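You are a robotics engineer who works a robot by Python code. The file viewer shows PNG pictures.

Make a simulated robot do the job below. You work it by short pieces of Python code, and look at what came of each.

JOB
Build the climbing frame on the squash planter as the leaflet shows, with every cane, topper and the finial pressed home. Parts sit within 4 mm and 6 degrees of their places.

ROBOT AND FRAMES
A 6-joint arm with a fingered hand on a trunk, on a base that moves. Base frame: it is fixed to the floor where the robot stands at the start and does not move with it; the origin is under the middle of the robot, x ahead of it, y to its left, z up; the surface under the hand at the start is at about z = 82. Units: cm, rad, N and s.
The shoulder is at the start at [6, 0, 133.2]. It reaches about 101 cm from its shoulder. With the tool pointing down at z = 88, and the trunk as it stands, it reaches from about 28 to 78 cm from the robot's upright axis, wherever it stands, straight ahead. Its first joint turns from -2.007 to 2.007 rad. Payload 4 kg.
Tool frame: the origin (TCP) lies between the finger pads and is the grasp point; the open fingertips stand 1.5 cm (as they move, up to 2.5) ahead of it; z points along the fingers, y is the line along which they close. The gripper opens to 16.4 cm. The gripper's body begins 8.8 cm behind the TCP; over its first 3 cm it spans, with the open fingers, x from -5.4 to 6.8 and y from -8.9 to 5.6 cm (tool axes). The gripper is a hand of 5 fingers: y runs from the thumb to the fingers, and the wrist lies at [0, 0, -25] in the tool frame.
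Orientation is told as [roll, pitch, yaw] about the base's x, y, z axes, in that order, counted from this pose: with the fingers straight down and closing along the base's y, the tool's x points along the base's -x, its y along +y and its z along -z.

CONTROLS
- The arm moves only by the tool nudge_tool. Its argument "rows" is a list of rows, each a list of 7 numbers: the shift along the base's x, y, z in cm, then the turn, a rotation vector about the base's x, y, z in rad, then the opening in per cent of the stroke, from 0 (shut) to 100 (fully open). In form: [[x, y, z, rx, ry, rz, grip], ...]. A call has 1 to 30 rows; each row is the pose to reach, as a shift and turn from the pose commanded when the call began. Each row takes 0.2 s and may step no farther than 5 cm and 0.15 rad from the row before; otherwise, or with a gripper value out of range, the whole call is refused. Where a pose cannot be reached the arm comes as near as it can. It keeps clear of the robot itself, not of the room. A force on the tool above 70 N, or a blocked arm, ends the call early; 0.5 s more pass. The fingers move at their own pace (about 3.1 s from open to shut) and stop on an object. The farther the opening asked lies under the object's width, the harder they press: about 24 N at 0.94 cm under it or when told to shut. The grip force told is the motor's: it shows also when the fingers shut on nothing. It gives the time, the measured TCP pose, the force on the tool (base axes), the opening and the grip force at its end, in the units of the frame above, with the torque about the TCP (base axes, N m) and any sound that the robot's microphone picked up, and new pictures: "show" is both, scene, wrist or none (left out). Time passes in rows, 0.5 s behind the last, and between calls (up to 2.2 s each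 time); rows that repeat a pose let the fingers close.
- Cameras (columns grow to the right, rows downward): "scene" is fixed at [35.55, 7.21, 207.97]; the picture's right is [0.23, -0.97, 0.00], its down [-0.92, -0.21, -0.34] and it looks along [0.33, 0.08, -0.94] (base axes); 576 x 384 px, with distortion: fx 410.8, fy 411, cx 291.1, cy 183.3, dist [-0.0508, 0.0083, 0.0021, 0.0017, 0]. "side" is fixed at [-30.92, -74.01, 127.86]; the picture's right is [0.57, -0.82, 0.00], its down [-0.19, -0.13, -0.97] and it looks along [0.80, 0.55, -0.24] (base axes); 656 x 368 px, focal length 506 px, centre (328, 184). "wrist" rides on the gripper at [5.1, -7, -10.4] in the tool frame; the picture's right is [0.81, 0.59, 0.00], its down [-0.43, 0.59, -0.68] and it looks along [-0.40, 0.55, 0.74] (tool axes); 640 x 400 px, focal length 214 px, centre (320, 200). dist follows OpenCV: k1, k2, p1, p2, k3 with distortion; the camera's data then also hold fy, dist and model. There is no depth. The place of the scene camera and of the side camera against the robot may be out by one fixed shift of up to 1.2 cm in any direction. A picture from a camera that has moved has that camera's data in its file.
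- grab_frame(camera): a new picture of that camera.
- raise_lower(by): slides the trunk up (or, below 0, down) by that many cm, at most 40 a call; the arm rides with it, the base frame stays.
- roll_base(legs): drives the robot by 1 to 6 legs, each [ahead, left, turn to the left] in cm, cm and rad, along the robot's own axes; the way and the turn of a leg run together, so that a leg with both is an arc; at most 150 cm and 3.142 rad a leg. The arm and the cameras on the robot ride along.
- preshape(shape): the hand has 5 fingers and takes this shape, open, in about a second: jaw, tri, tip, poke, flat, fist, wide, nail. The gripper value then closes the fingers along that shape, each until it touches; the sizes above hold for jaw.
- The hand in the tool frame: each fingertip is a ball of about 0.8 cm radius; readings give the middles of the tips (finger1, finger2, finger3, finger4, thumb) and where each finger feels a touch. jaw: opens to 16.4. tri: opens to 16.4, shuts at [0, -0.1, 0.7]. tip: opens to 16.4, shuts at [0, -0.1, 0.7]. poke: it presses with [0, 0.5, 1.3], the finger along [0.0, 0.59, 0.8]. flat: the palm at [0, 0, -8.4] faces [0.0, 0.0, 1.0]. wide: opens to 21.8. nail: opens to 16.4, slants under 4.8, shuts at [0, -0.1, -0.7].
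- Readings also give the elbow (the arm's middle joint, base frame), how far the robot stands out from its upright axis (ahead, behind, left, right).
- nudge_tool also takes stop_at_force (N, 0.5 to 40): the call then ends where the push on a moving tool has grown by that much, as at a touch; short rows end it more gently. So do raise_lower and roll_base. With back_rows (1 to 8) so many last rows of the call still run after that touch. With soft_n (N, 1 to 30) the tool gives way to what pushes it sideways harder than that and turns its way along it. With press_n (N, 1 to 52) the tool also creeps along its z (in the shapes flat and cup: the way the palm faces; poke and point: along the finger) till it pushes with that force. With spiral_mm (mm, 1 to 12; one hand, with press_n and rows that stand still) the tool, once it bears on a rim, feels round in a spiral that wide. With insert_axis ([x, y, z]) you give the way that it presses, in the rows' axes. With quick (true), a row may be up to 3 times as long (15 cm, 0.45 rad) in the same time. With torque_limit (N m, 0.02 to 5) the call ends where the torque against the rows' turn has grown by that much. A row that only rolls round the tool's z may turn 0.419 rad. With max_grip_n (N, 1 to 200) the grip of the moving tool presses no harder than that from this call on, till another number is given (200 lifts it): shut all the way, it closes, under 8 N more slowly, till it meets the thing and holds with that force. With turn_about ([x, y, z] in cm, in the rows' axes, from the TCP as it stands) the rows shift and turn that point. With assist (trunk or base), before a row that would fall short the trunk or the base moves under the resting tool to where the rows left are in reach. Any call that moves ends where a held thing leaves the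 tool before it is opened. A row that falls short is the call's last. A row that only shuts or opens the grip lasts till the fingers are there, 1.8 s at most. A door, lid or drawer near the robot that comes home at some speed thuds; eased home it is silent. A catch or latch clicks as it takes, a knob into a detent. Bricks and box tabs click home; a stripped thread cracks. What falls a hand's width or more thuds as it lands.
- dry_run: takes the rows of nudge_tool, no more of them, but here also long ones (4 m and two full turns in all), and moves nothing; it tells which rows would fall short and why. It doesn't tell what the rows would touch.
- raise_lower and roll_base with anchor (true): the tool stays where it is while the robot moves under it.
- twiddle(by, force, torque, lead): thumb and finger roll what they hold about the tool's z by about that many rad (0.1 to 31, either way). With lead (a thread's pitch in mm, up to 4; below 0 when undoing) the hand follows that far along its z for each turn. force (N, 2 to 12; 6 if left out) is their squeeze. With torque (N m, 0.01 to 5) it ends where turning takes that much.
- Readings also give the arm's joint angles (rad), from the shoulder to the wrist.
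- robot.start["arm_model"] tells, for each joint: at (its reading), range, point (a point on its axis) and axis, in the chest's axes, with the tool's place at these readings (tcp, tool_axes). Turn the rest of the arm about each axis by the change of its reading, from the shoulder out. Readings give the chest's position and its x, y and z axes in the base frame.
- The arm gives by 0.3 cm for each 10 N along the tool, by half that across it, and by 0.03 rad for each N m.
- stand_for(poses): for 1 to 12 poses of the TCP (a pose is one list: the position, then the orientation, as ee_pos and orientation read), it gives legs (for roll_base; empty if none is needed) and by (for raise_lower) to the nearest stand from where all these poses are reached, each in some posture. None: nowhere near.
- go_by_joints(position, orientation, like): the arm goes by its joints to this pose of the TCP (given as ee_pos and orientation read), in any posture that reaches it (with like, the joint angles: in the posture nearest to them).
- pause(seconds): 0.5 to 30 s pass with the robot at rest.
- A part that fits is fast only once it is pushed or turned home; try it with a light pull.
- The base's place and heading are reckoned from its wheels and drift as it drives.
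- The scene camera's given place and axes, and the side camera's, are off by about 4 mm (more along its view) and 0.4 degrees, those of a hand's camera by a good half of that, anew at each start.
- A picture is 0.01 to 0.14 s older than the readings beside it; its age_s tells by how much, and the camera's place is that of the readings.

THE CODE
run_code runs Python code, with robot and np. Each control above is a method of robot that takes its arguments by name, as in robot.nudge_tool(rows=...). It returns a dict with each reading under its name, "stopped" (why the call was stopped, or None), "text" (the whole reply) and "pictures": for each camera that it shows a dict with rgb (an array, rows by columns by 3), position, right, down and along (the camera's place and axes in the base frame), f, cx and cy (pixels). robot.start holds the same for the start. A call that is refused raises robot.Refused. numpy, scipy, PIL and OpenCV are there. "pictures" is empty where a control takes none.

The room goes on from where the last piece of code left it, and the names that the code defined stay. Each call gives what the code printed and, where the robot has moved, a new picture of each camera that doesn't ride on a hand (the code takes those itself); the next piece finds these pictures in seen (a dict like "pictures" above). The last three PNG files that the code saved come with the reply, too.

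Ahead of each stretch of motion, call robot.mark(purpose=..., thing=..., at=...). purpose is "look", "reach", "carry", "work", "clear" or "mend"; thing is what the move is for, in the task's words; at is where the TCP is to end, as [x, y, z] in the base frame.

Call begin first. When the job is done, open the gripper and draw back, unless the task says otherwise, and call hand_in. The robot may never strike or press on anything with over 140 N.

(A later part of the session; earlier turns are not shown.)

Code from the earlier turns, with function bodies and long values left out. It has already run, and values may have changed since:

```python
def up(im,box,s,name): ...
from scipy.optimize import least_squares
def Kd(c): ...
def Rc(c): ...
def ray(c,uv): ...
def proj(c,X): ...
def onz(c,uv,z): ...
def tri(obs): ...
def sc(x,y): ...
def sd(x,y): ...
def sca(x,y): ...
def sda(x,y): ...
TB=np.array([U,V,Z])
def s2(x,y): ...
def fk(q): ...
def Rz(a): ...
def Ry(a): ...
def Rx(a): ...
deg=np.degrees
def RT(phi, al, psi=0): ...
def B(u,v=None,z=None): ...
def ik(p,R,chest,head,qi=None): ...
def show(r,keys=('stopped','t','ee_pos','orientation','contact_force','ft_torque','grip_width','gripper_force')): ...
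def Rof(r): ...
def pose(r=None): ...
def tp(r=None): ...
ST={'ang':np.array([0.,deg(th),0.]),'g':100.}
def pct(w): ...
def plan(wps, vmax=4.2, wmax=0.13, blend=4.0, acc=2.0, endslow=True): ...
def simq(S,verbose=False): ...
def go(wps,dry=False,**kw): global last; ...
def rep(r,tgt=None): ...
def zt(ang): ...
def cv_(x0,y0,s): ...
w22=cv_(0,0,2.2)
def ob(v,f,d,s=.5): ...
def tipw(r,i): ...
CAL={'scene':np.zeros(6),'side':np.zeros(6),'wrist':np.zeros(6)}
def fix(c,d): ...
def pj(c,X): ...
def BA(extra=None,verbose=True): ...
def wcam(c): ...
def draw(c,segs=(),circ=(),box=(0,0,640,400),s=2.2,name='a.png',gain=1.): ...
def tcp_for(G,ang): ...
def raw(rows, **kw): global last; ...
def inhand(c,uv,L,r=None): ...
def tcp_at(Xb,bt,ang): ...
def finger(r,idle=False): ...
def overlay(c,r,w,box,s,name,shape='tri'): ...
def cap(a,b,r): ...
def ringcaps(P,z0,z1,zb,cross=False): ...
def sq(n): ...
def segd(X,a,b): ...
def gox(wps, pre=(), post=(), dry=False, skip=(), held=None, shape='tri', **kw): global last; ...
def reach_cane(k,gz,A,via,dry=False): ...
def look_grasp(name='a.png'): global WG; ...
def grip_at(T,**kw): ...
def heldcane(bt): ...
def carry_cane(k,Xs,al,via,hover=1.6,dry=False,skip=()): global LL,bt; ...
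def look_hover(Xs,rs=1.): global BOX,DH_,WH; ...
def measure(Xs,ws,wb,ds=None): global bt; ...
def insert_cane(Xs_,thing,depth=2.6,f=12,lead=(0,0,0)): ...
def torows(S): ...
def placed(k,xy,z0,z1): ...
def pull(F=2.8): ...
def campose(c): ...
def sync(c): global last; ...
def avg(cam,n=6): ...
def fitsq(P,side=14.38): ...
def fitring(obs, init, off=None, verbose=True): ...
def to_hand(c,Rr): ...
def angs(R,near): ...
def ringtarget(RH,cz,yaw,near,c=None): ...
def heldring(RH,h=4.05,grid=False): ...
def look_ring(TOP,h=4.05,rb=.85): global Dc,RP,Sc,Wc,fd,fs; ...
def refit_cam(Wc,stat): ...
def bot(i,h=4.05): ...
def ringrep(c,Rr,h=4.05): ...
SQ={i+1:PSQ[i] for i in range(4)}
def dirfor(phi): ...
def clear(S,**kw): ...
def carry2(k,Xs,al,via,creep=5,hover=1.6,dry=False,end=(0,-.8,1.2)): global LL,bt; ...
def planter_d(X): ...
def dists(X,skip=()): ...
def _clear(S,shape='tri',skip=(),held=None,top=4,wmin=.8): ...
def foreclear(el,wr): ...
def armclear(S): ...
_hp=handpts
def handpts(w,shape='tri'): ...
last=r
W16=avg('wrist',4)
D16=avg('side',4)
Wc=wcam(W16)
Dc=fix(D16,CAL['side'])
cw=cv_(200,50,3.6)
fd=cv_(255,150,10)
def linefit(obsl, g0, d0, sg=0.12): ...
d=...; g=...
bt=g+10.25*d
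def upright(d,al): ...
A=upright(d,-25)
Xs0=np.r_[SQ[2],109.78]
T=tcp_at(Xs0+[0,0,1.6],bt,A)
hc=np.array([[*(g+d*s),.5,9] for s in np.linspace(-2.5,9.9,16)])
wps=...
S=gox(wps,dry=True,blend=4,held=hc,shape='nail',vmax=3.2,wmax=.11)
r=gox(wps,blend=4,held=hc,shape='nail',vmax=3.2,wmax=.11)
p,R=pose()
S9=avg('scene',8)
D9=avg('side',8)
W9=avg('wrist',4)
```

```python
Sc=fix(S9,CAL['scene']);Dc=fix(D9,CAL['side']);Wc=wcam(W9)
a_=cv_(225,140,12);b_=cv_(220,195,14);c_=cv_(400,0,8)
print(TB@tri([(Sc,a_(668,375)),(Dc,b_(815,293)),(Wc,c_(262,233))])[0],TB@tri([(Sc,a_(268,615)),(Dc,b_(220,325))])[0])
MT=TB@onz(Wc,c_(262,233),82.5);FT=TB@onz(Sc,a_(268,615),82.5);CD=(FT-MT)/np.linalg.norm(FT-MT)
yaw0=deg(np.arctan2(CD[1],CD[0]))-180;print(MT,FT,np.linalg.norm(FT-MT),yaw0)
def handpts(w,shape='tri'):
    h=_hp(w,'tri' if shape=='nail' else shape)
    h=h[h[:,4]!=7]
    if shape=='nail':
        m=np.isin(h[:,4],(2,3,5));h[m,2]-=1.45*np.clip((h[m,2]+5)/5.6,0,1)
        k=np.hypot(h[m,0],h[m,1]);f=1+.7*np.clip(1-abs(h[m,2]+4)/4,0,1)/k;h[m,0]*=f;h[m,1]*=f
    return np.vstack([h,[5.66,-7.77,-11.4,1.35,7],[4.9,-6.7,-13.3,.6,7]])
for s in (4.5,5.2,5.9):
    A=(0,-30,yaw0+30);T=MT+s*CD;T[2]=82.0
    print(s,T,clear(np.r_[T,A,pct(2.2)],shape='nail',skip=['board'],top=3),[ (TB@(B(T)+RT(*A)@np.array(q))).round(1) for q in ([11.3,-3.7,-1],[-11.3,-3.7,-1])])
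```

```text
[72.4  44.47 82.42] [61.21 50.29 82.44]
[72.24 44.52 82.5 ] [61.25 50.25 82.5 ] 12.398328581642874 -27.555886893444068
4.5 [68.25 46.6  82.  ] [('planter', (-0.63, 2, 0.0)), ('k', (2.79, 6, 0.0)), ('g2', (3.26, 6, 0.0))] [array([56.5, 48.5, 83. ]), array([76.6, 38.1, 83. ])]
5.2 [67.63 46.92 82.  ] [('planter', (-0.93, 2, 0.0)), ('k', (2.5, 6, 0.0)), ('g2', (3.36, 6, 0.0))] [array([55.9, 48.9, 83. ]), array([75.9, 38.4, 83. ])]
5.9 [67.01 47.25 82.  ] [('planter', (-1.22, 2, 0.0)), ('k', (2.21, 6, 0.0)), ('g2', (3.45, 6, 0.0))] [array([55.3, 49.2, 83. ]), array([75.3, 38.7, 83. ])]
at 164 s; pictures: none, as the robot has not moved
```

```python
for s in (.4,1.0,1.6):
  for dy in (0,10,16):
    A=(0,-30,yaw0+30+dy);T=MT+s*CD;T[2]=82.0
    print(s,dy,T,_clear(np.array([np.r_[T+[0,0,8],A,pct(2.6)],np.r_[T+[0,0,4],A,pct(2.6)],np.r_[T,A,pct(2.6)]]),shape='nail',skip=['board'],top=2))
for v in (42,43):
  for yw in (-10,0):
    print(v,yw,clear(np.r_[68,v,82,0,-30,yw+30,pct(2.2)],shape='nail',skip=['board'],top=2),ik(B(68,v,82),RT(0,0,yw),np.array(last['chest position']),0)[0])
```

```text
0.4 0 [71.88 44.7  82.  ] [('planter', (-0.04, 2, 0.7)), ('g2', (2.64, 2, 0.7))]
0.4 10 [71.88 44.7  82.  ] [('planter', (0.26, 2, 0.7)), ('g2', (3.49, 2, 0.7))]
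0.4 16 [71.88 44.7  82.  ] [('planter', (0.53, 2, 0.7)), ('g2', (3.79, 6, 0.0))]
1.0 0 [71.35 44.98 82.  ] [('planter', (-0.29, 2, 0.7)), ('g2', (2.74, 2, 0.7))]
1.0 10 [71.35 44.98 82.  ] [('planter', (0.01, 2, 0.7)), ('g2', (3.65, 6, 2.0))]
1.0 16 [71.35 44.98 82.  ] [('planter', (0.28, 2, 1.0)), ('g2', (3.58, 6, 0.0))]
1.6 0 [70.82 45.26 82.  ] [('planter', (-0.54, 2, 1.0)), ('g2', (2.92, 2, 0.0))]
1.6 10 [70.82 45.26 82.  ] [('planter', (-0.24, 2, 1.0)), ('g2', (3.44, 6, 0.0))]
1.6 16 [70.82 45.26 82.  ] [('planter', (0.03, 2, 1.0)), ('g2', (3.44, 6, 0.0))]
42 -10 [('planter', (4.53, 6, 0.0)), ('k', (7.4, 6, 0.0))] [ 0.21  0.93  0.    1.82  0.    0.38 -1.32]
42 0 [('planter', (4.49, 6, 0.0)), ('k', (7.36, 6, 0.0))] [ 0.21  0.93  0.    1.82  0.    0.38 -1.49]
43 -10 [('planter', (3.53, 6, 0.0)), ('k', (6.4, 6, 0.0))] [ 0.19  0.94  0.    1.82  0.    0.39 -1.3 ]
43 0 [('planter', (3.49, 6, 0.0)), ('k', (6.37, 6, 0.0))] [ 0.19  0.94  0.    1.82  0.    0.39 -1.47]
at 164 s; pictures: none, as the robot has not moved
```

```python
AP=(0,-30,yaw0+30+12);OP=pct(2.6)
T=MT+.6*CD;T[2]=83.35
wps=[([73.5,41,89],AP,OP),([72,43,83.6],AP,OP,2),(T,AP,OP,1)]
S=gox(wps,dry=True,blend=2,shape='nail',skip=['board']);print(S[:,2].min(),clear(np.r_[T[:2],82,AP,OP],shape='nail',skip=['board'],top=2))
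assert min(c[1][0] for c in clear(S,shape='nail',skip=['board']))>.5
robot.mark(purpose='mend',thing='brown cane',at=list(B(T-[0,0,1.3])))
r=gox(wps,blend=2,shape='nail',skip=['board'])
W15=avg('wrist',4)
draw(wcam(W15),segs=[(B(MT),B(FT))],circ=[(B(*tp()[:2],82.5),.5)],name='a.png',gain=1.5)
```

```text
rows 9 maxdq 0.23 lim [1.73 0.85 0.66 2.32 0.85 1.77] j6 [0.46 0.57] clear [('planter', (1.09, 2, 8.0)), ('g2', (3.78, 6, 8.0)), ('k', (3.85, 6, 8.0)), ('forearm-shelf', (4.59, 0, 0)), ('wall', (8.0, 4, 1.3))]
83.35 [('planter', (1.25, 2, 0.0)), ('g2', (3.78, 6, 0.0))]
rows 9 maxdq 0.23 lim [1.73 0.85 0.66 2.32 0.85 1.77] j6 [0.46 0.57] clear [('planter', (1.09, 2, 8.0)), ('g2', (3.78, 6, 8.0)), ('k', (3.85, 6, 8.0)), ('forearm-shelf', (4.59, 0, 0)), ('wall', (8.0, 4, 1.3))]
t 166.1 uvz [71.7  44.72 83.51] err [-0.01 -0.07  0.16] rot err [-0.4  -0.09 -0.29] F [0.55 0.58 0.7 ] T [-0.03  0.01 -0.01] w 2.68 gf 0.0 
    joints allow a turn about the tool's z of: [4.189, -1.745]
at 166 s; pictures: scene, side, a.png
```

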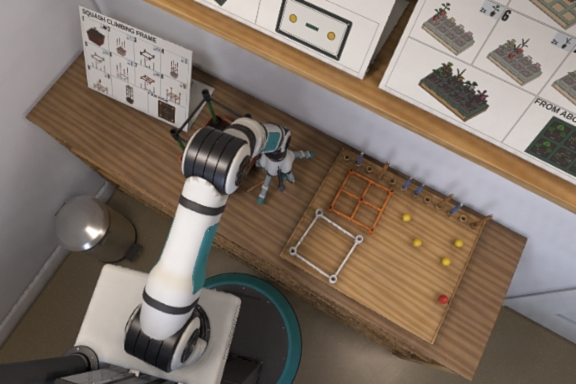

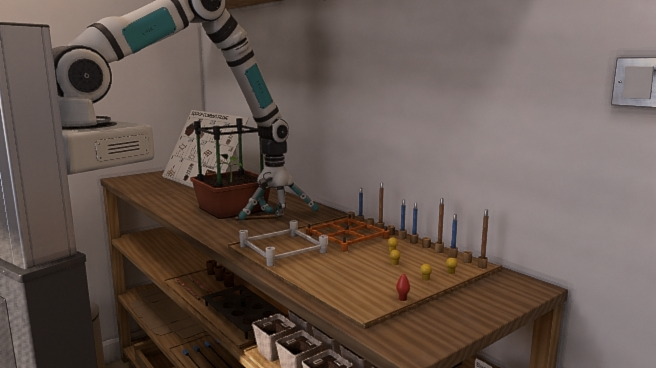

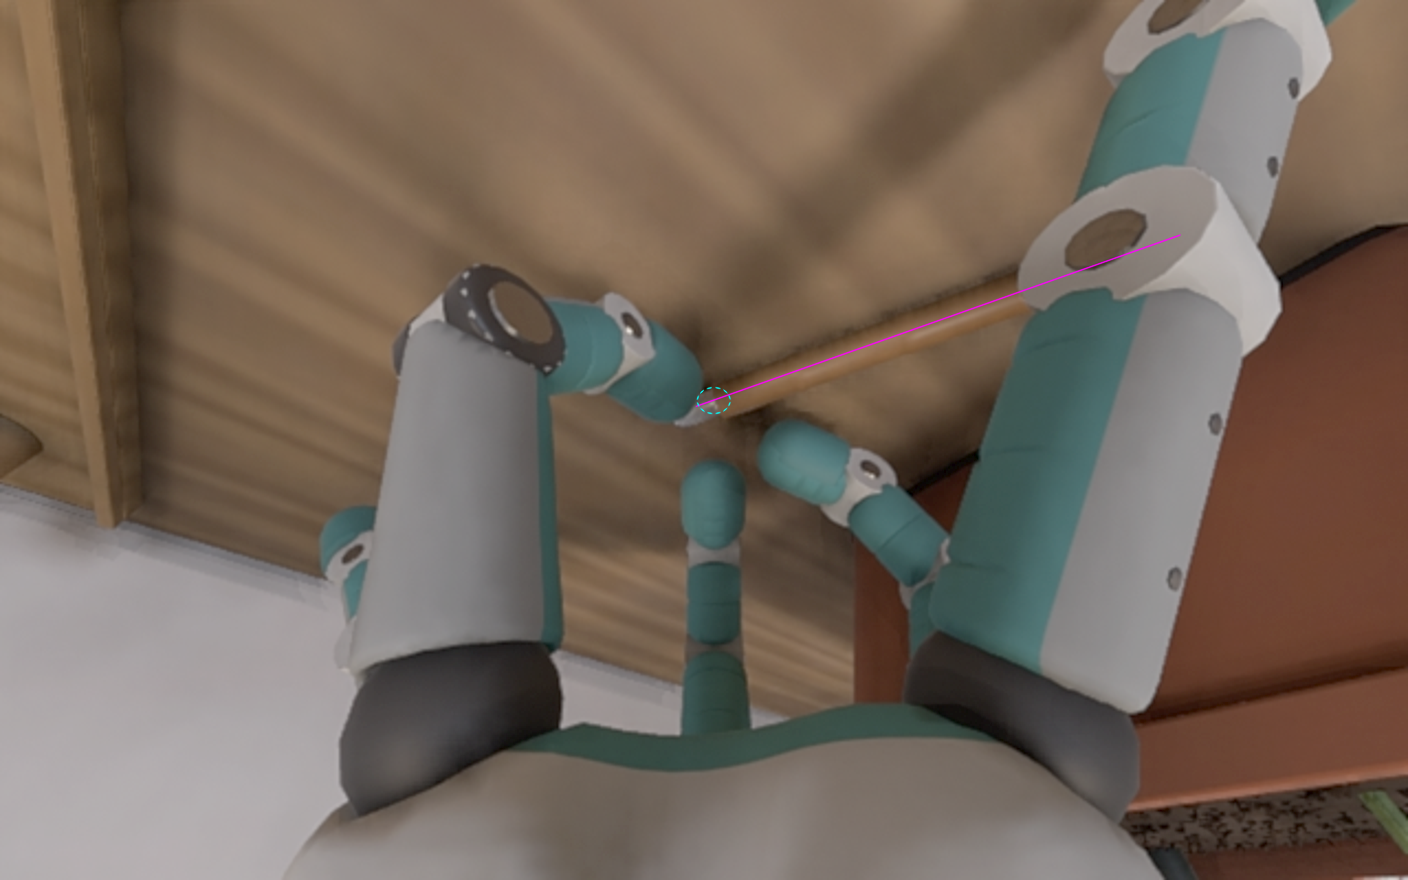

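```python
r=raw([[-.3,.3,-.45,OP],[-.3,.3,-.9,OP]]+[[-.3,.3,-.9-.25*i,OP] for i in range(1,6)],stop_at_force=3)
r=raw([[0,0,0,0],[0,0,0,0]],max_grip_n=4,press_n=2.5)
z=tp()[2]
if r['gripper_force']>2:
    robot.mark(purpose='mend',thing='brown cane',at=list(B(77,40.5,z)))
    r=gox([([77,40.5,z],(0,-30,15),0,1.5)],shape='nail',skip=['board'],press_n=1.5)
    r=raw([[0,0,0,pct(2.3)],[0,0,.7,pct(2.3)],[0,0,1.3,pct(2.3)]])
W15=avg('wrist',4);S9=avg('scene',6);D9=avg('side',6)
draw(wcam(W15),name='a.png',gain=1.5)
draw(fix(D9,CAL['side']),box=(235,180,335,235),s=12,name='b.png',gain=1.6)
```

```text
t 167.9 uvz [71.39 45.23 82.02]  rot err [-0.3  -0.15 -0.29] F [ 0.49 -0.58  0.6 ] T [ 0.07  0.02 -0.01] w 2.69 gf 0.0 STOP:stopped in row 6: the force on the tool changed by as much as was asked; the commanded pose now lies on the row's line, as far along as the tool got
    touch: [-, [1.25, 1.65, -0.01], -, -, -]
    joints allow a turn about the tool's z of: [4.189, -1.745]
    stopped in row 6: the force on the tool changed by as much as was asked; the commanded pose now lies on the row's line, as far along as the tool got
t 169.4 uvz [71.37 45.15 81.93]  rot err [-0.3  -0.15 -0.29] F [0.33 0.62 0.6 ] T [ 0.01 -0.03 -0.01] w 1.08 gf 3.4 
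    mean force: [0.34, 0.69, 1.97]
    touch: [-, [0.6, 0.67, -0.57], [-0.33, 0.5, -0.53], -, [-0.19, -0.85, -0.62]]
    joints allow a turn about the tool's z of: [4.189, -1.745]
rows 6 maxdq 0.04 lim [1.7  1.3  0.87 2.85 0.83 1.73] j6 [0.46 0.59] clear [('planter', (1.89, 6, 0.0)), ('g2', (4.05, 6, 0.0)), ('k', (4.14, 6, 0.0)), ('wall', (4.75, 4, 5.0)), ('forearm-shelf', (4.91, 0, 0))]
t 171.1 uvz [77.01 40.41 82.52] err [ 0.01 -0.09  0.59] rot err [-0.32  0.13  0.19] F [-0.72  1.35  5.2 ] T [-0.22 -0.16 -0.01] w 1.0 gf 4.2 
    touch: [[10.24, -3.26, 0.53], -, [-0.03, 0.52, -0.69], [-9.93, -3.15, 0.58], [-0.12, -0.75, -0.68]]
    joints allow a turn about the tool's z of: [4.189, -1.745]
t 173.8 uvz [76.94 40.44 83.61]  rot err [0.03 0.38 0.25] F [0.74 0.33 0.5 ] T [-0.01 -0.   -0.01] w 2.24 gf 0.0 
    joints allow a turn about the tool's z of: [4.189, -1.745]
at 174 s; pictures: scene, side, a.png, b.png
```

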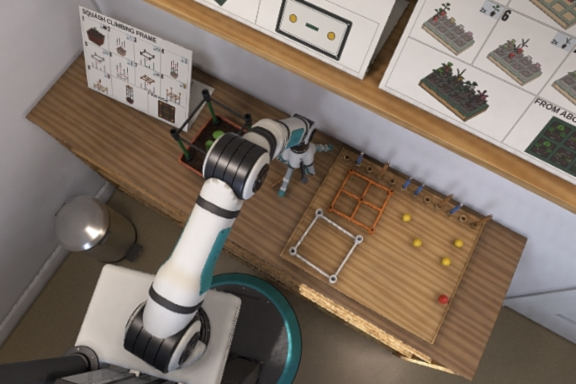

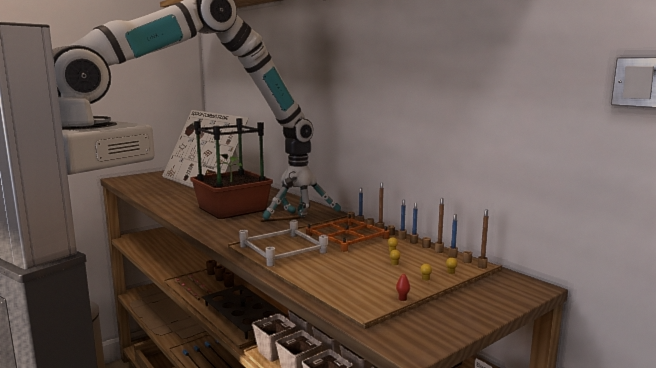

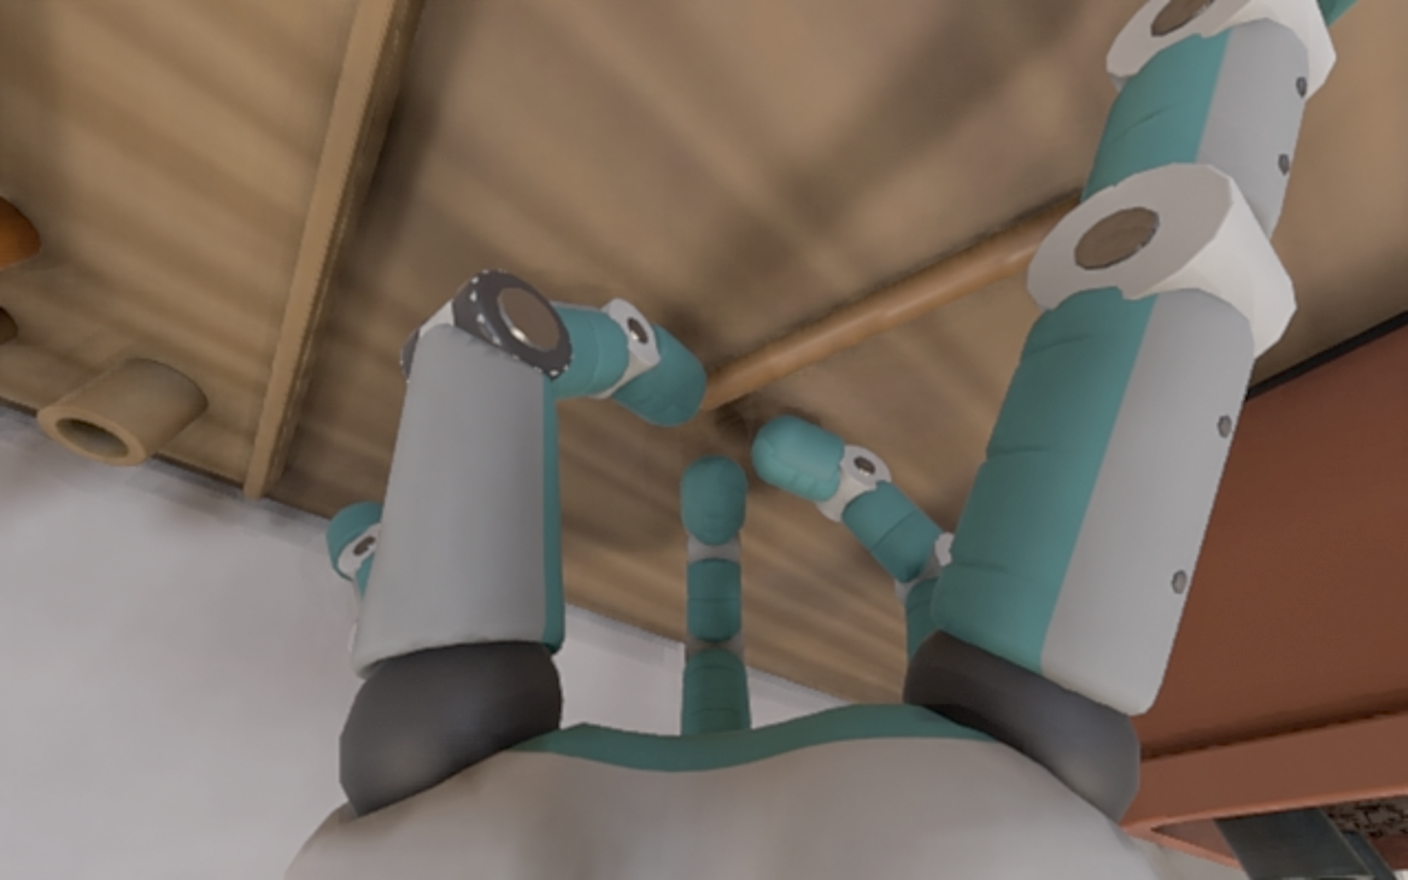

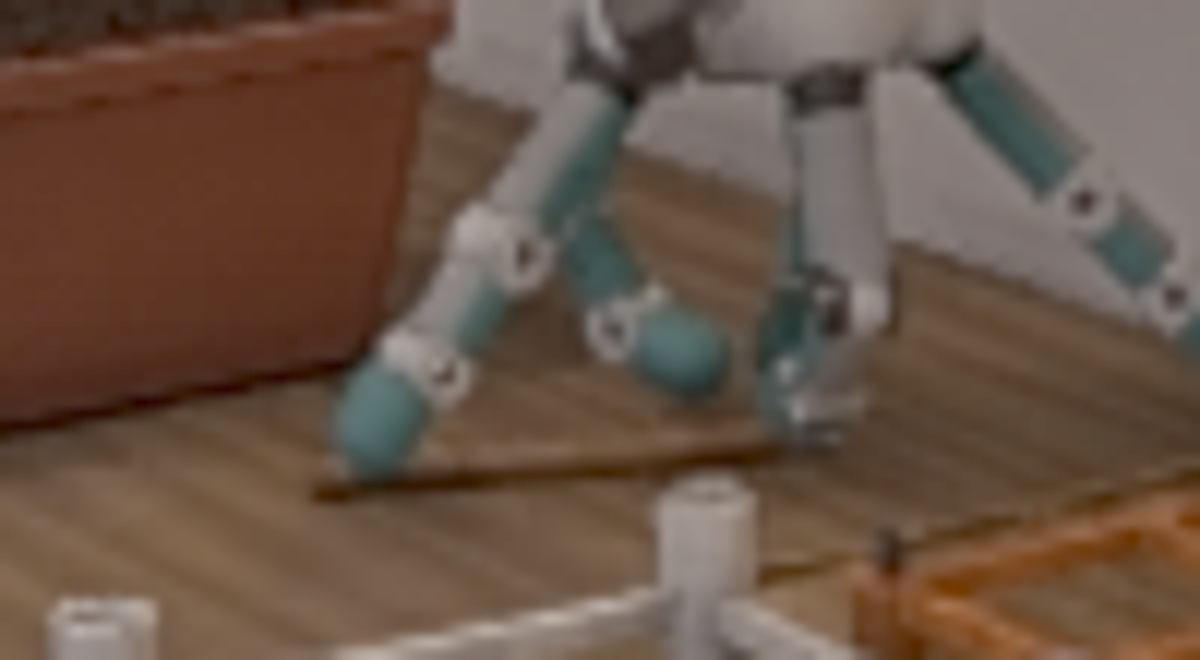

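```python
Wc=wcam(W15);Dc=fix(D9,CAL['side'])
Q1=TB@onz(Wc,w22(720,390),82.5);Q2=TB@onz(Wc,w22(1050,232),82.5);CD=(Q2-Q1)/np.linalg.norm(Q2-Q1)
o,v=ray(Dc,cv_(235,180,12)(315,485));o=TB@o;v=TB@v
ts=np.linalg.solve(np.array([CD[:2],-v[:2]]).T,(o-Q1)[:2]);FT=Q1+ts[0]*CD;MT=FT-12.55*CD
yaw0=deg(np.arctan2(CD[1],CD[0]))-180;print(Q1,Q2,FT,MT,yaw0)
AP=(0,-30,yaw0+30);OP=pct(2.2)
T=FT-6.6*CD;T[2]=83.4
robot.mark(purpose='mend',thing='brown cane',at=list(B(T-[0,0,1.4])))
r=gox([(T,AP,OP,1.8)],shape='nail',skip=['board'])
W15=avg('wrist',4)
draw(wcam(W15),segs=[(B(MT),B(FT))],circ=[(B(*tp()[:2],82.5),.5)],box=(200,50,520,330),s=3.6,name='a.png',gain=1.5)
```

```text
[76.6  40.42 82.5 ] [68.22 43.5  82.5 ] [66.26 44.22 82.5 ] [78.04 39.9  82.5 ] -20.17344338963531
rows 4 maxdq 0.05 lim [1.7  1.28 0.89 2.86 0.81 1.73] j6 [0.5  0.61] clear [('planter', (3.76, 2, 3.0)), ('wall', (5.99, 4, 0.0)), ('g2', (6.25, 2, 3.0)), ('k', (6.55, 6, 3.0)), ('forearm-shelf', (7.35, 0, 0))]
t 175.1 uvz [72.53 41.84 83.36] err [ 0.07 -0.11 -0.04] rot err [-0.02 -0.13 -0.02] F [ 0.25 -0.13 -0.3 ] T [ 0.01 -0.01  0.01] w 2.24 gf 0.1 
    joints allow a turn about the tool's z of: [4.189, -1.745]
at 175 s; pictures: scene, side, a.png
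```

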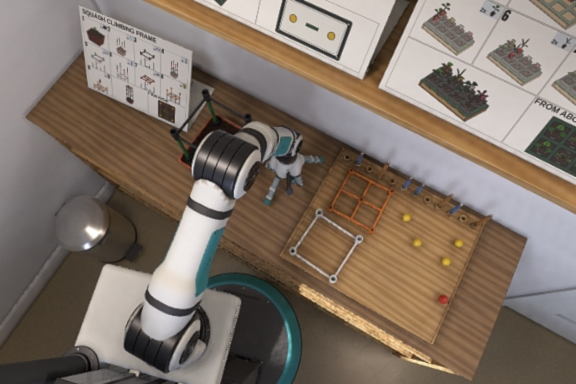

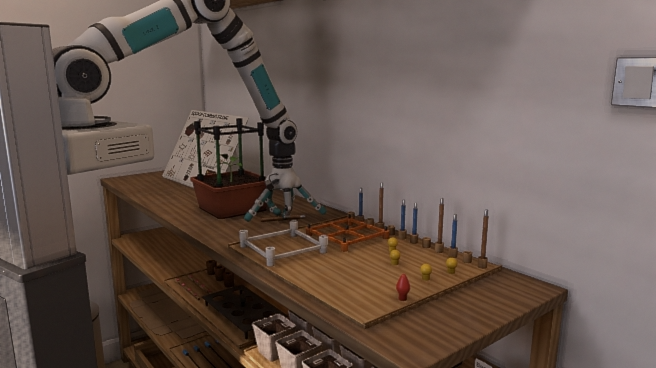

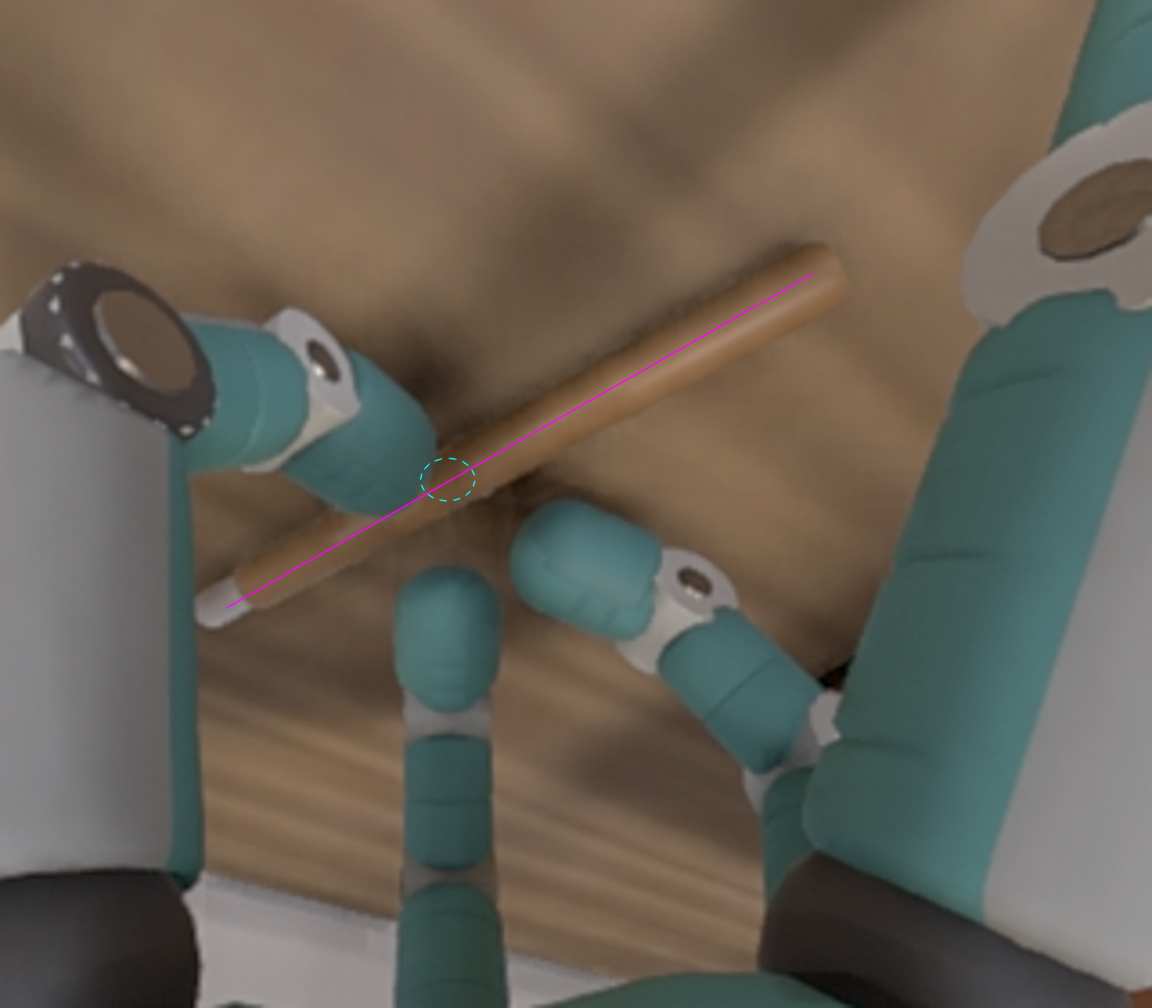

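```python
sx,sy=(.3*CD[:2]+[0,.08])
r=raw([[sx,sy,-.45,OP],[sx,sy,-.9,OP]]+[[sx,sy,-.9-.25*i,OP] for i in range(1,6)],stop_at_force=4)
r=raw([[0,0,0,0],[0,0,0,0]],max_grip_n=5,press_n=4.5);print(r['fingertips'])
r=raw([[0,0,.8*i,0] for i in range(1,4)]);print(r['fingertips'])
W16=avg('wrist',4);D16=avg('side',4)
p,R=pose()
draw(wcam(W16),segs=[(p+R@np.array([-6,0,-.55]),p+R@np.array([6.7,0,-.55]))],box=(200,50,520,330),s=3.6,name='a.png',gain=1.5)
draw(fix(D16,CAL['side']),segs=[(p+R@np.array([-6,0,-.55]),p+R@np.array([6.7,0,-.55]))],box=(235,165,335,235),s=12,name='b.png',gain=1.5)
```

```text
t 177.0 uvz [72.27 42.22 82.11]  rot err [ 0.05 -0.03 -0.02] F [ 0.12 -0.38 -0.2 ] T [-0.04  0.02  0.01] w 2.23 gf 0.1 STOP:stopped in row 7: the force on the tool changed by as much as was asked; the commanded pose now lies on the row's line, as far along as the tool got
    touch: [-, -, -, -, [0.06, -1.95, -0.01]]
    joints allow a turn about the tool's z of: [4.189, -1.745]
    stopped in row 7: the force on the tool changed by as much as was asked; the commanded pose now lies on the row's line, as far along as the tool got
t 178.5 uvz [72.14 42.12 82.1 ]  rot err [-0.05  0.03 -0.02] F [ 0.33 -0.74  4.9 ] T [-0.12  0.07  0.01] w 0.94 gf 5.3 
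    mean force: [0.44, 0.27, 3.42]
    touch: [[10.82, -3.53, 0.02], [0.45, 0.61, -0.59], [-0.56, 0.5, -0.59], [-10.73, -3.49, 0.09], [0.0, -0.73, -0.6]]
    joints allow a turn about the tool's z of: [4.189, -1.745]
[[10.76, -3.48, -0.62], [0.68, 1.03, -0.86], [-0.71, 0.96, -0.84], [-10.69, -3.59, -0.69], [0.01, -1.2, -0.81]]
t 179.5 uvz [72.37 42.13 84.28]  rot err [ 0.05 -0.03 -0.02] F [ 0.25 -0.13 -0.3 ] T [-0.02 -0.04  0.04] w 1.0 gf 4.8 
    touch: [-, [0.59, 0.62, -0.63], [-0.59, 0.52, -0.59], -, [0.06, -0.67, -0.59]]
    joints allow a turn about the tool's z of: [4.014, -1.745]
[[9.91, -3.38, 0.01], [0.68, 1.03, -0.86], [-0.71, 0.96, -0.84], [-10.12, -3.31, -0.2], [0.01, -1.2, -0.81]]
at 179 s; pictures: scene, side, a.png, b.png
```

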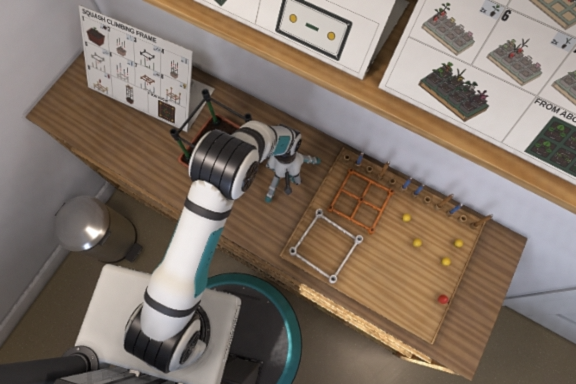

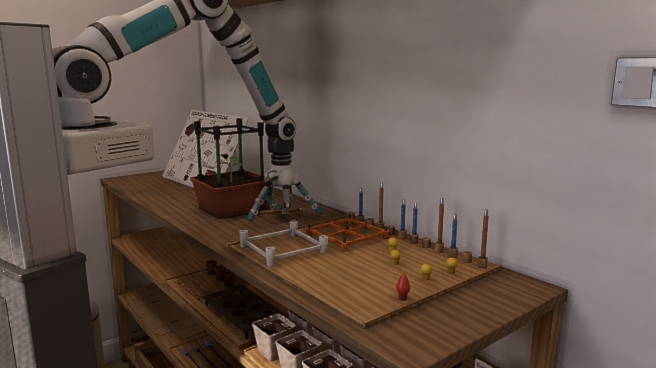

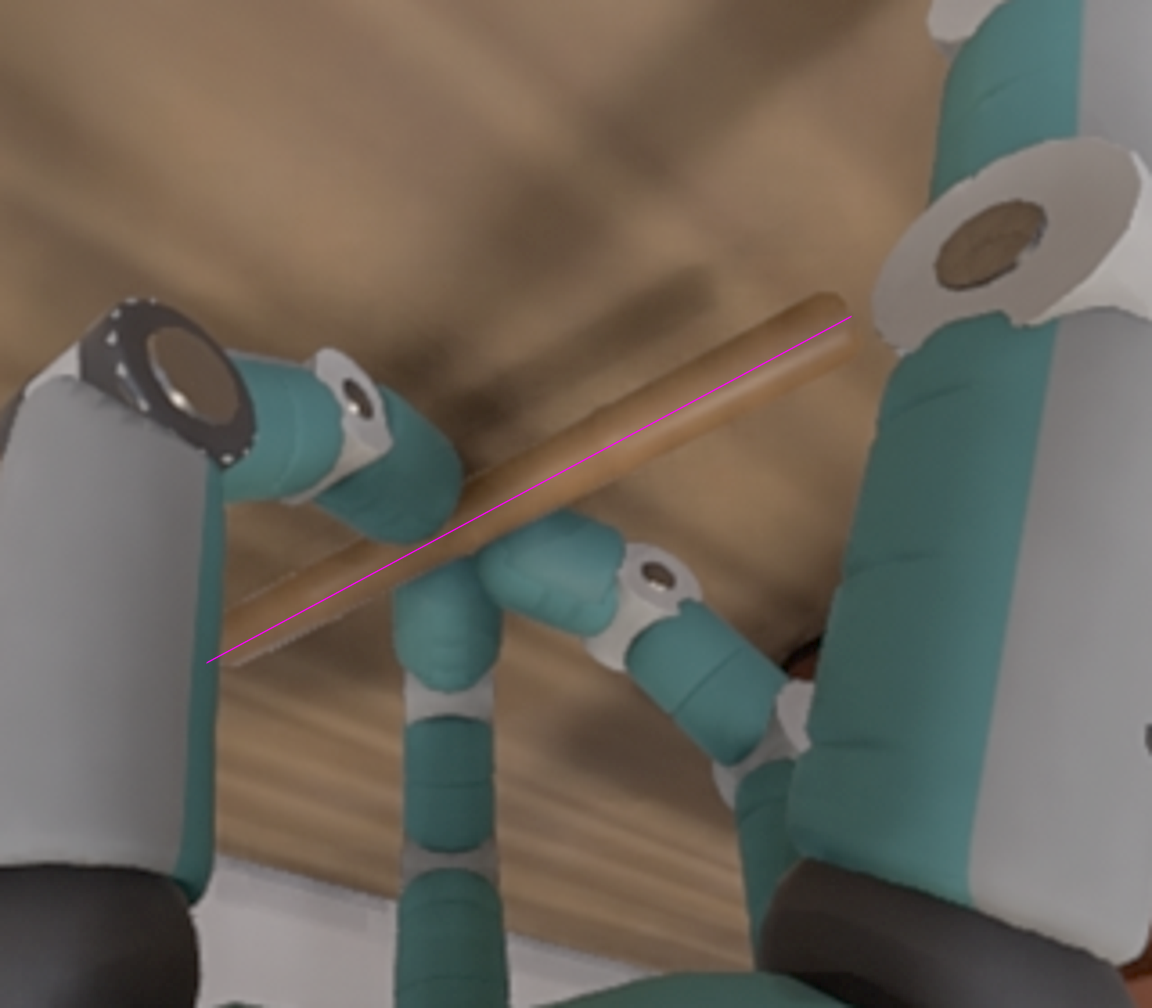

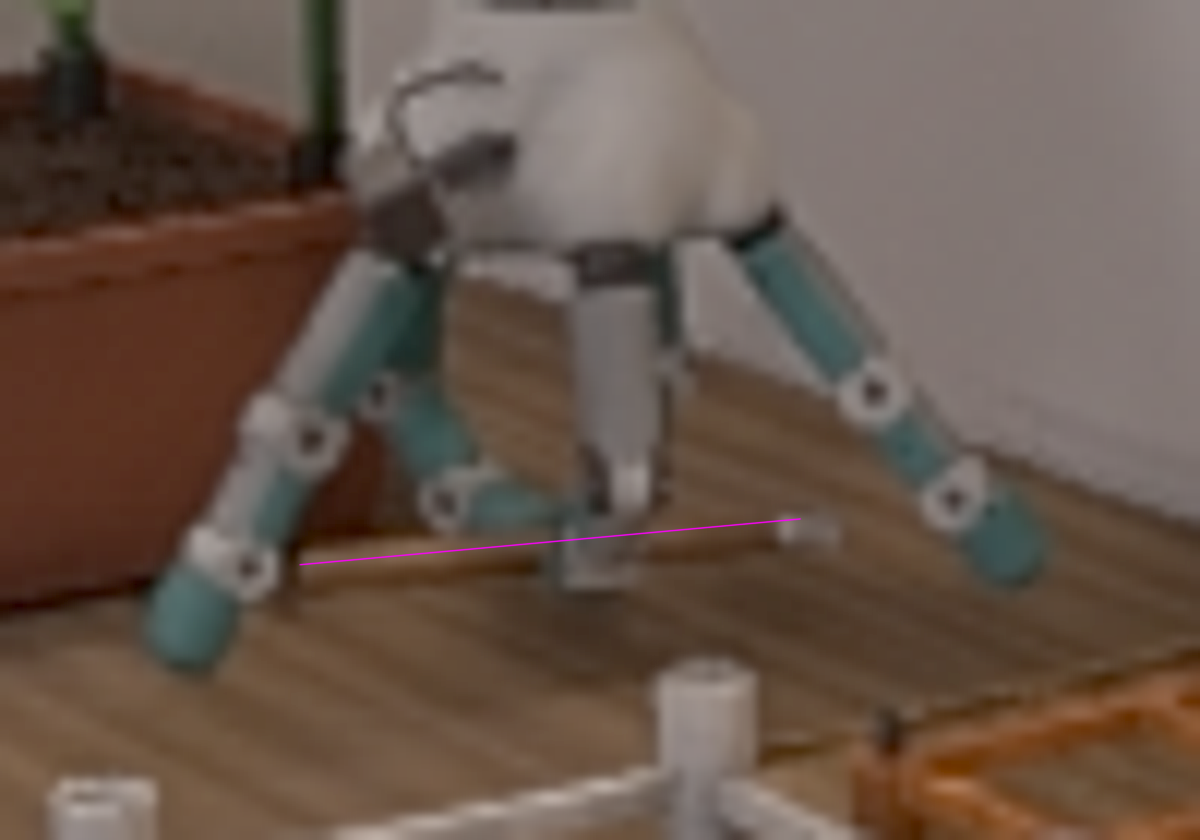

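```python
Wc=wcam(W16);Dc=fix(D16,CAL['side']);cw=cv_(200,50,3.6);fd=cv_(235,165,12)
g,d=linefit([(Wc,cw(240,632),.7),(Wc,cw(520,494),.7),(Wc,cw(838,324),.7),(Dc,fd(810,530),.5),(Dc,fd(310,572),.5)],np.array([0,-.05,-.45]),[1,0,0])
print(g,d)
p,R=pose();Ls=np.linspace(6,7.5,31);LL=Ls[np.argmin([np.linalg.norm(pj(Wc,p+R@(g+L*d))-cw(843,321)) for L in Ls])];print(LL)
bt=g+LL*d
hc=np.array([[*(g+d*s),.5,9] for s in np.linspace(-6.3,LL-.4,16)])
for al in (-20,-10,0,10):
    A=upright(d,al);T=tcp_at(Xs0+[0,0,-1.7],bt,A)
    print(al,np.array(A),T,_clear(np.array([np.r_[T,A,0],np.r_[T,A,pct(3)]]),shape='nail',top=2),ik(B(T),RT(*A),np.array(last['chest position']),0)[0])
```

```text
res [-0.6  1.6 -0.6 -0.7 -0.6  0.5 -0.4 -0.  -0.1]
[ 0.   -0.   -0.39] [ 1.    0.02 -0.  ]
6.6
-20 [ 90.02 -20.     1.35] [ 73.56  54.24 114.68] [('k', (-0.64, 1, 1.0)), ('g2', (1.55, 1, 0.7))] [-0.37  0.62  0.    2.21 -2.11  1.4   1.27]
-10 [ 90.02 -10.     1.35] [ 73.58  54.31 114.68] [('k', (0.29, 1, 0.0)), ('g2', (1.55, 1, 0.7))] [-0.3   0.58  0.    2.31 -2.36  1.38  1.36]
0 [90.02  0.    1.35] [ 73.59  54.38 114.68] [('k', (1.05, 1, 0.0)), ('g2', (1.55, 1, 0.0))] [-0.2   0.55  0.    2.38 -2.64  1.38  1.44]
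10 [90.02 10.    1.35] [ 73.58  54.45 114.68] [('k', (1.05, 1, 0.0)), ('g2', (1.56, 1, 0.7))] [-0.08  0.53  0.    2.42 -2.94  1.39  1.51]
at 179 s; pictures: none, as the robot has not moved
```

```python
robot.mark(purpose='mend',thing='brown cane',at=list(B(74,38,104)))
r=robot.raise_lower(by=-7,anchor=True);last=r;rep(r)
A=upright(d,-5);T=tcp_at(Xs0+[0,0,1.5],bt,A)
wps=[([74,40,91],(8,-25,0),0,1.8),([76,37,101],(50,-25,0),0),([76,37,108],(80,-22,1),0)]
S=gox(wps,dry=True,blend=3,held=hc,shape='nail',vmax=2.5,wmax=.09);print(simq(S)[1][::3])
```

```text
t 181.2 uvz [72.35 42.12 84.31]  rot err [ 0.05 -0.03 -0.02] F [-0.36  0.52  0.3 ] T [ 0.03 -0.    0.02] w 1.0 gf 5.6 
    touch: [-, [0.61, 0.57, -0.63], [-0.68, 0.45, -0.56], -, [0.02, -0.67, -0.6]]
rows 19 maxdq 0.33 lim [1.73 0.68 0.19 0.4  0.3  1.67] j6 [0.32 1.12] clear [('board', (1.97, 1, 0.0)), ('planter', (3.76, 2, 0.0)), ('k', (5.17, 6, 18.0)), ('forearm-shelf', (5.83, 0, 0)), ('g2', (6.16, 2, 0.0))]
[[ 0.22  0.78  0.    1.76  0.    0.59 -1.15]
 [ 0.22  0.68  0.    1.81 -0.09  0.57 -1.02]
 [ 0.2   0.53  0.    1.96 -0.41  0.41 -0.69]
 [ 0.16  0.43  0.    2.1  -1.25  0.32  0.15]
 [ 0.12  0.38  0.    2.22 -1.97  0.48  0.87]
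 [ 0.08  0.37  0.    2.31 -2.28  0.75  1.18]
 [ 0.06  0.41  0.    2.37 -2.44  1.06  1.32]]
at 181 s; pictures: scene, side
```

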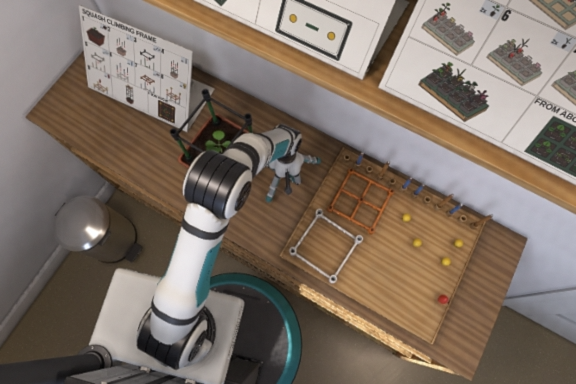

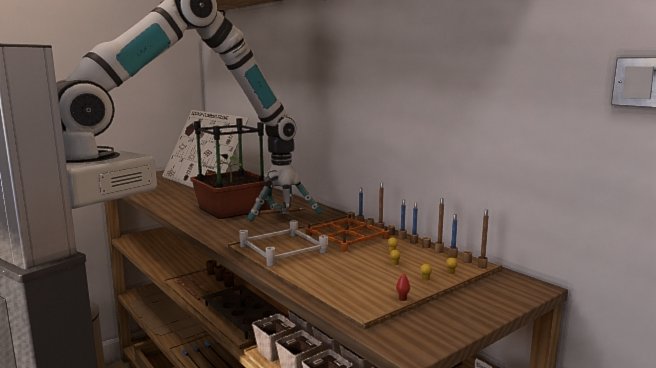

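```python
wps=[([74,40,90],(8,-27,0),0,1.6),([76,36.5,101],(62,-33,0),0)]
S=gox(wps,dry=True,blend=3,held=hc,shape='nail',vmax=2.2,wmax=.08)
r=gox(wps,blend=3,held=hc,shape='nail',vmax=2.2,wmax=.08);print(r['fingertips'])
W17=avg('wrist',4);p,R=pose()
draw(wcam(W17),segs=[(p+R@(g-6*d),p+R@bt)],box=(200,50,520,330),s=3.6,name='a.png',gain=1.5)
```

```text
rows 17 maxdq 0.27 lim [1.73 0.77 0.34 0.81 0.58 1.85] j6 [0.35 0.83] clear [('k', (1.7, 6, 16.0)), ('board', (1.81, 1, 0.0)), ('forearm-shelf', (2.44, 0, 0)), ('g4', (3.6, 6, 16.0)), ('planter', (3.78, 2, 0.0))]
rows 17 maxdq 0.27 lim [1.73 0.77 0.34 0.81 0.58 1.85] j6 [0.35 0.83] clear [('k', (1.7, 6, 16.0)), ('board', (1.81, 1, 0.0)), ('forearm-shelf', (2.44, 0, 0)), ('g4', (3.6, 6, 16.0)), ('planter', (3.78, 2, 0.0))]
t 185.6 uvz [ 75.9   36.31 100.98] err [-0.1  -0.19 -0.02] rot err [-0.21 -0.18  0.31] F [-0.56  0.46 -0.3 ] T [-0.04 -0.02 -0.01] w 1.0 gf 4.8 
    touch: [-, [0.55, 0.5, -0.61], [-0.51, 0.42, -0.65], -, [0.0, -0.71, -0.71]]
    joints allow a turn about the tool's z of: [1.745, -4.014]
[[9.86, -3.11, 0.12], [0.68, 1.03, -0.86], [-0.71, 0.96, -0.84], [-10.12, -3.31, -0.2], [0.01, -1.2, -0.81]]
at 186 s; pictures: scene, side, a.png
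```

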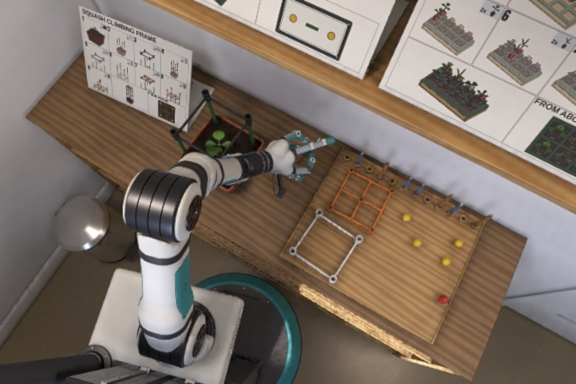

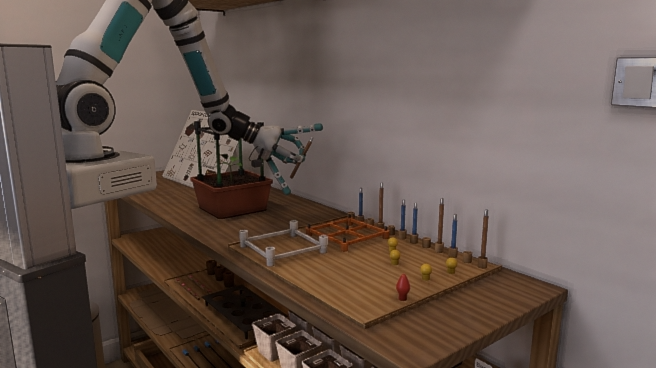

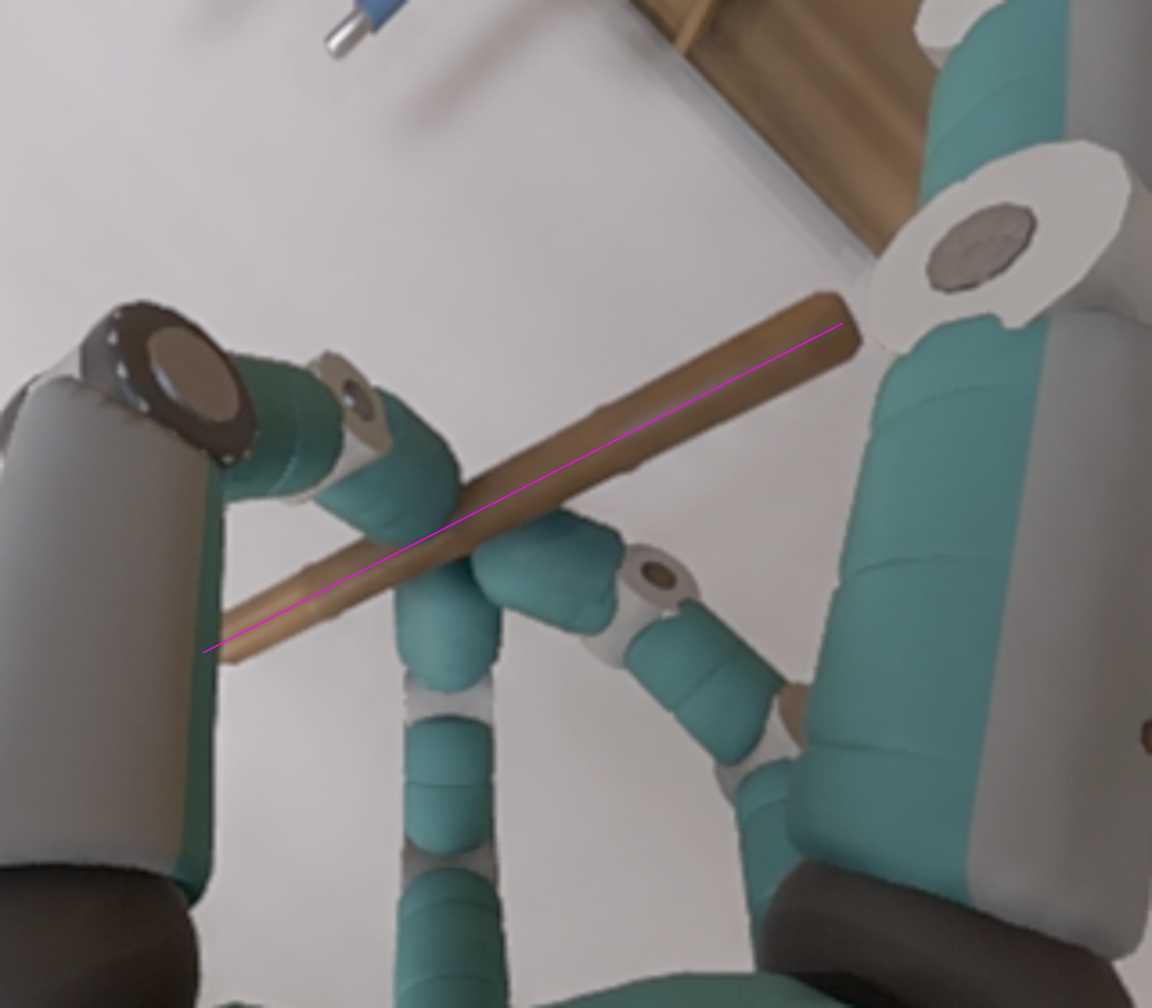

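```python
A=upright(d,-3);T=tcp_at(Xs0+[0,0,1.4],bt,A)
wps=[([76,37,112],(66,-28,0),0),([75,45,119.5],(85,-12,1),0),(T+[0,-1.5,.7],A,0),(T,A,0,1.2)]
S=gox(wps,dry=True,blend=4,held=hc,shape='nail',vmax=2.5,wmax=.08)
if min(c[1][0] for c in clear(S,held=hc,shape='nail'))>.7:
    robot.mark(purpose='carry',thing='brown cane',at=list(B(T)))
    r=gox(wps,blend=4,held=hc,shape='nail',vmax=2.5,wmax=.08)
    look_hover(Xs0);p,R=pose()
    draw(wcam(WH),segs=[(p+R@(g-6*d),p+R@bt)],circ=[(B(Xs0),1.)],name='c.png',gain=1.4)
```

```text
rows 15 maxdq 0.08 lim [1.72 0.45 0.14 0.33 0.25 1.73] j6 [0.78 1.17] clear [('k', (0.83, 9, 14.0)), ('g2', (2.36, 1, 14.0)), ('forearm-shelf', (3.44, 0, 0)), ('g4', (4.85, 6, 0.0)), ('board', (10.17, 1, 0.0))]
rows 15 maxdq 0.08 lim [1.72 0.45 0.14 0.33 0.25 1.73] j6 [0.78 1.17] clear [('k', (0.83, 9, 14.0)), ('g2', (2.36, 1, 14.0)), ('forearm-shelf', (3.44, 0, 0)), ('g4', (4.85, 6, 0.0)), ('board', (10.17, 1, 0.0))]
t 189.8 uvz [ 73.63  54.35 117.84] err [ 0.05 -0.    0.06] rot err [-0.26  0.18 -0.12] F [ 0.61 -0.65  0.2 ] T [-0.    0.01  0.  ] w 1.0 gf 4.6 
    touch: [-, [0.51, 0.63, -0.74], [-0.47, 0.47, -0.69], -, [0.0, -0.57, -0.69]]
    joints allow a turn about the tool's z of: [1.745, -4.189]
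pred bottom px [250.22 478.45] socket px [561.28 325.66]
at 190 s; pictures: scene, side, a.png, b.png, c.png
```

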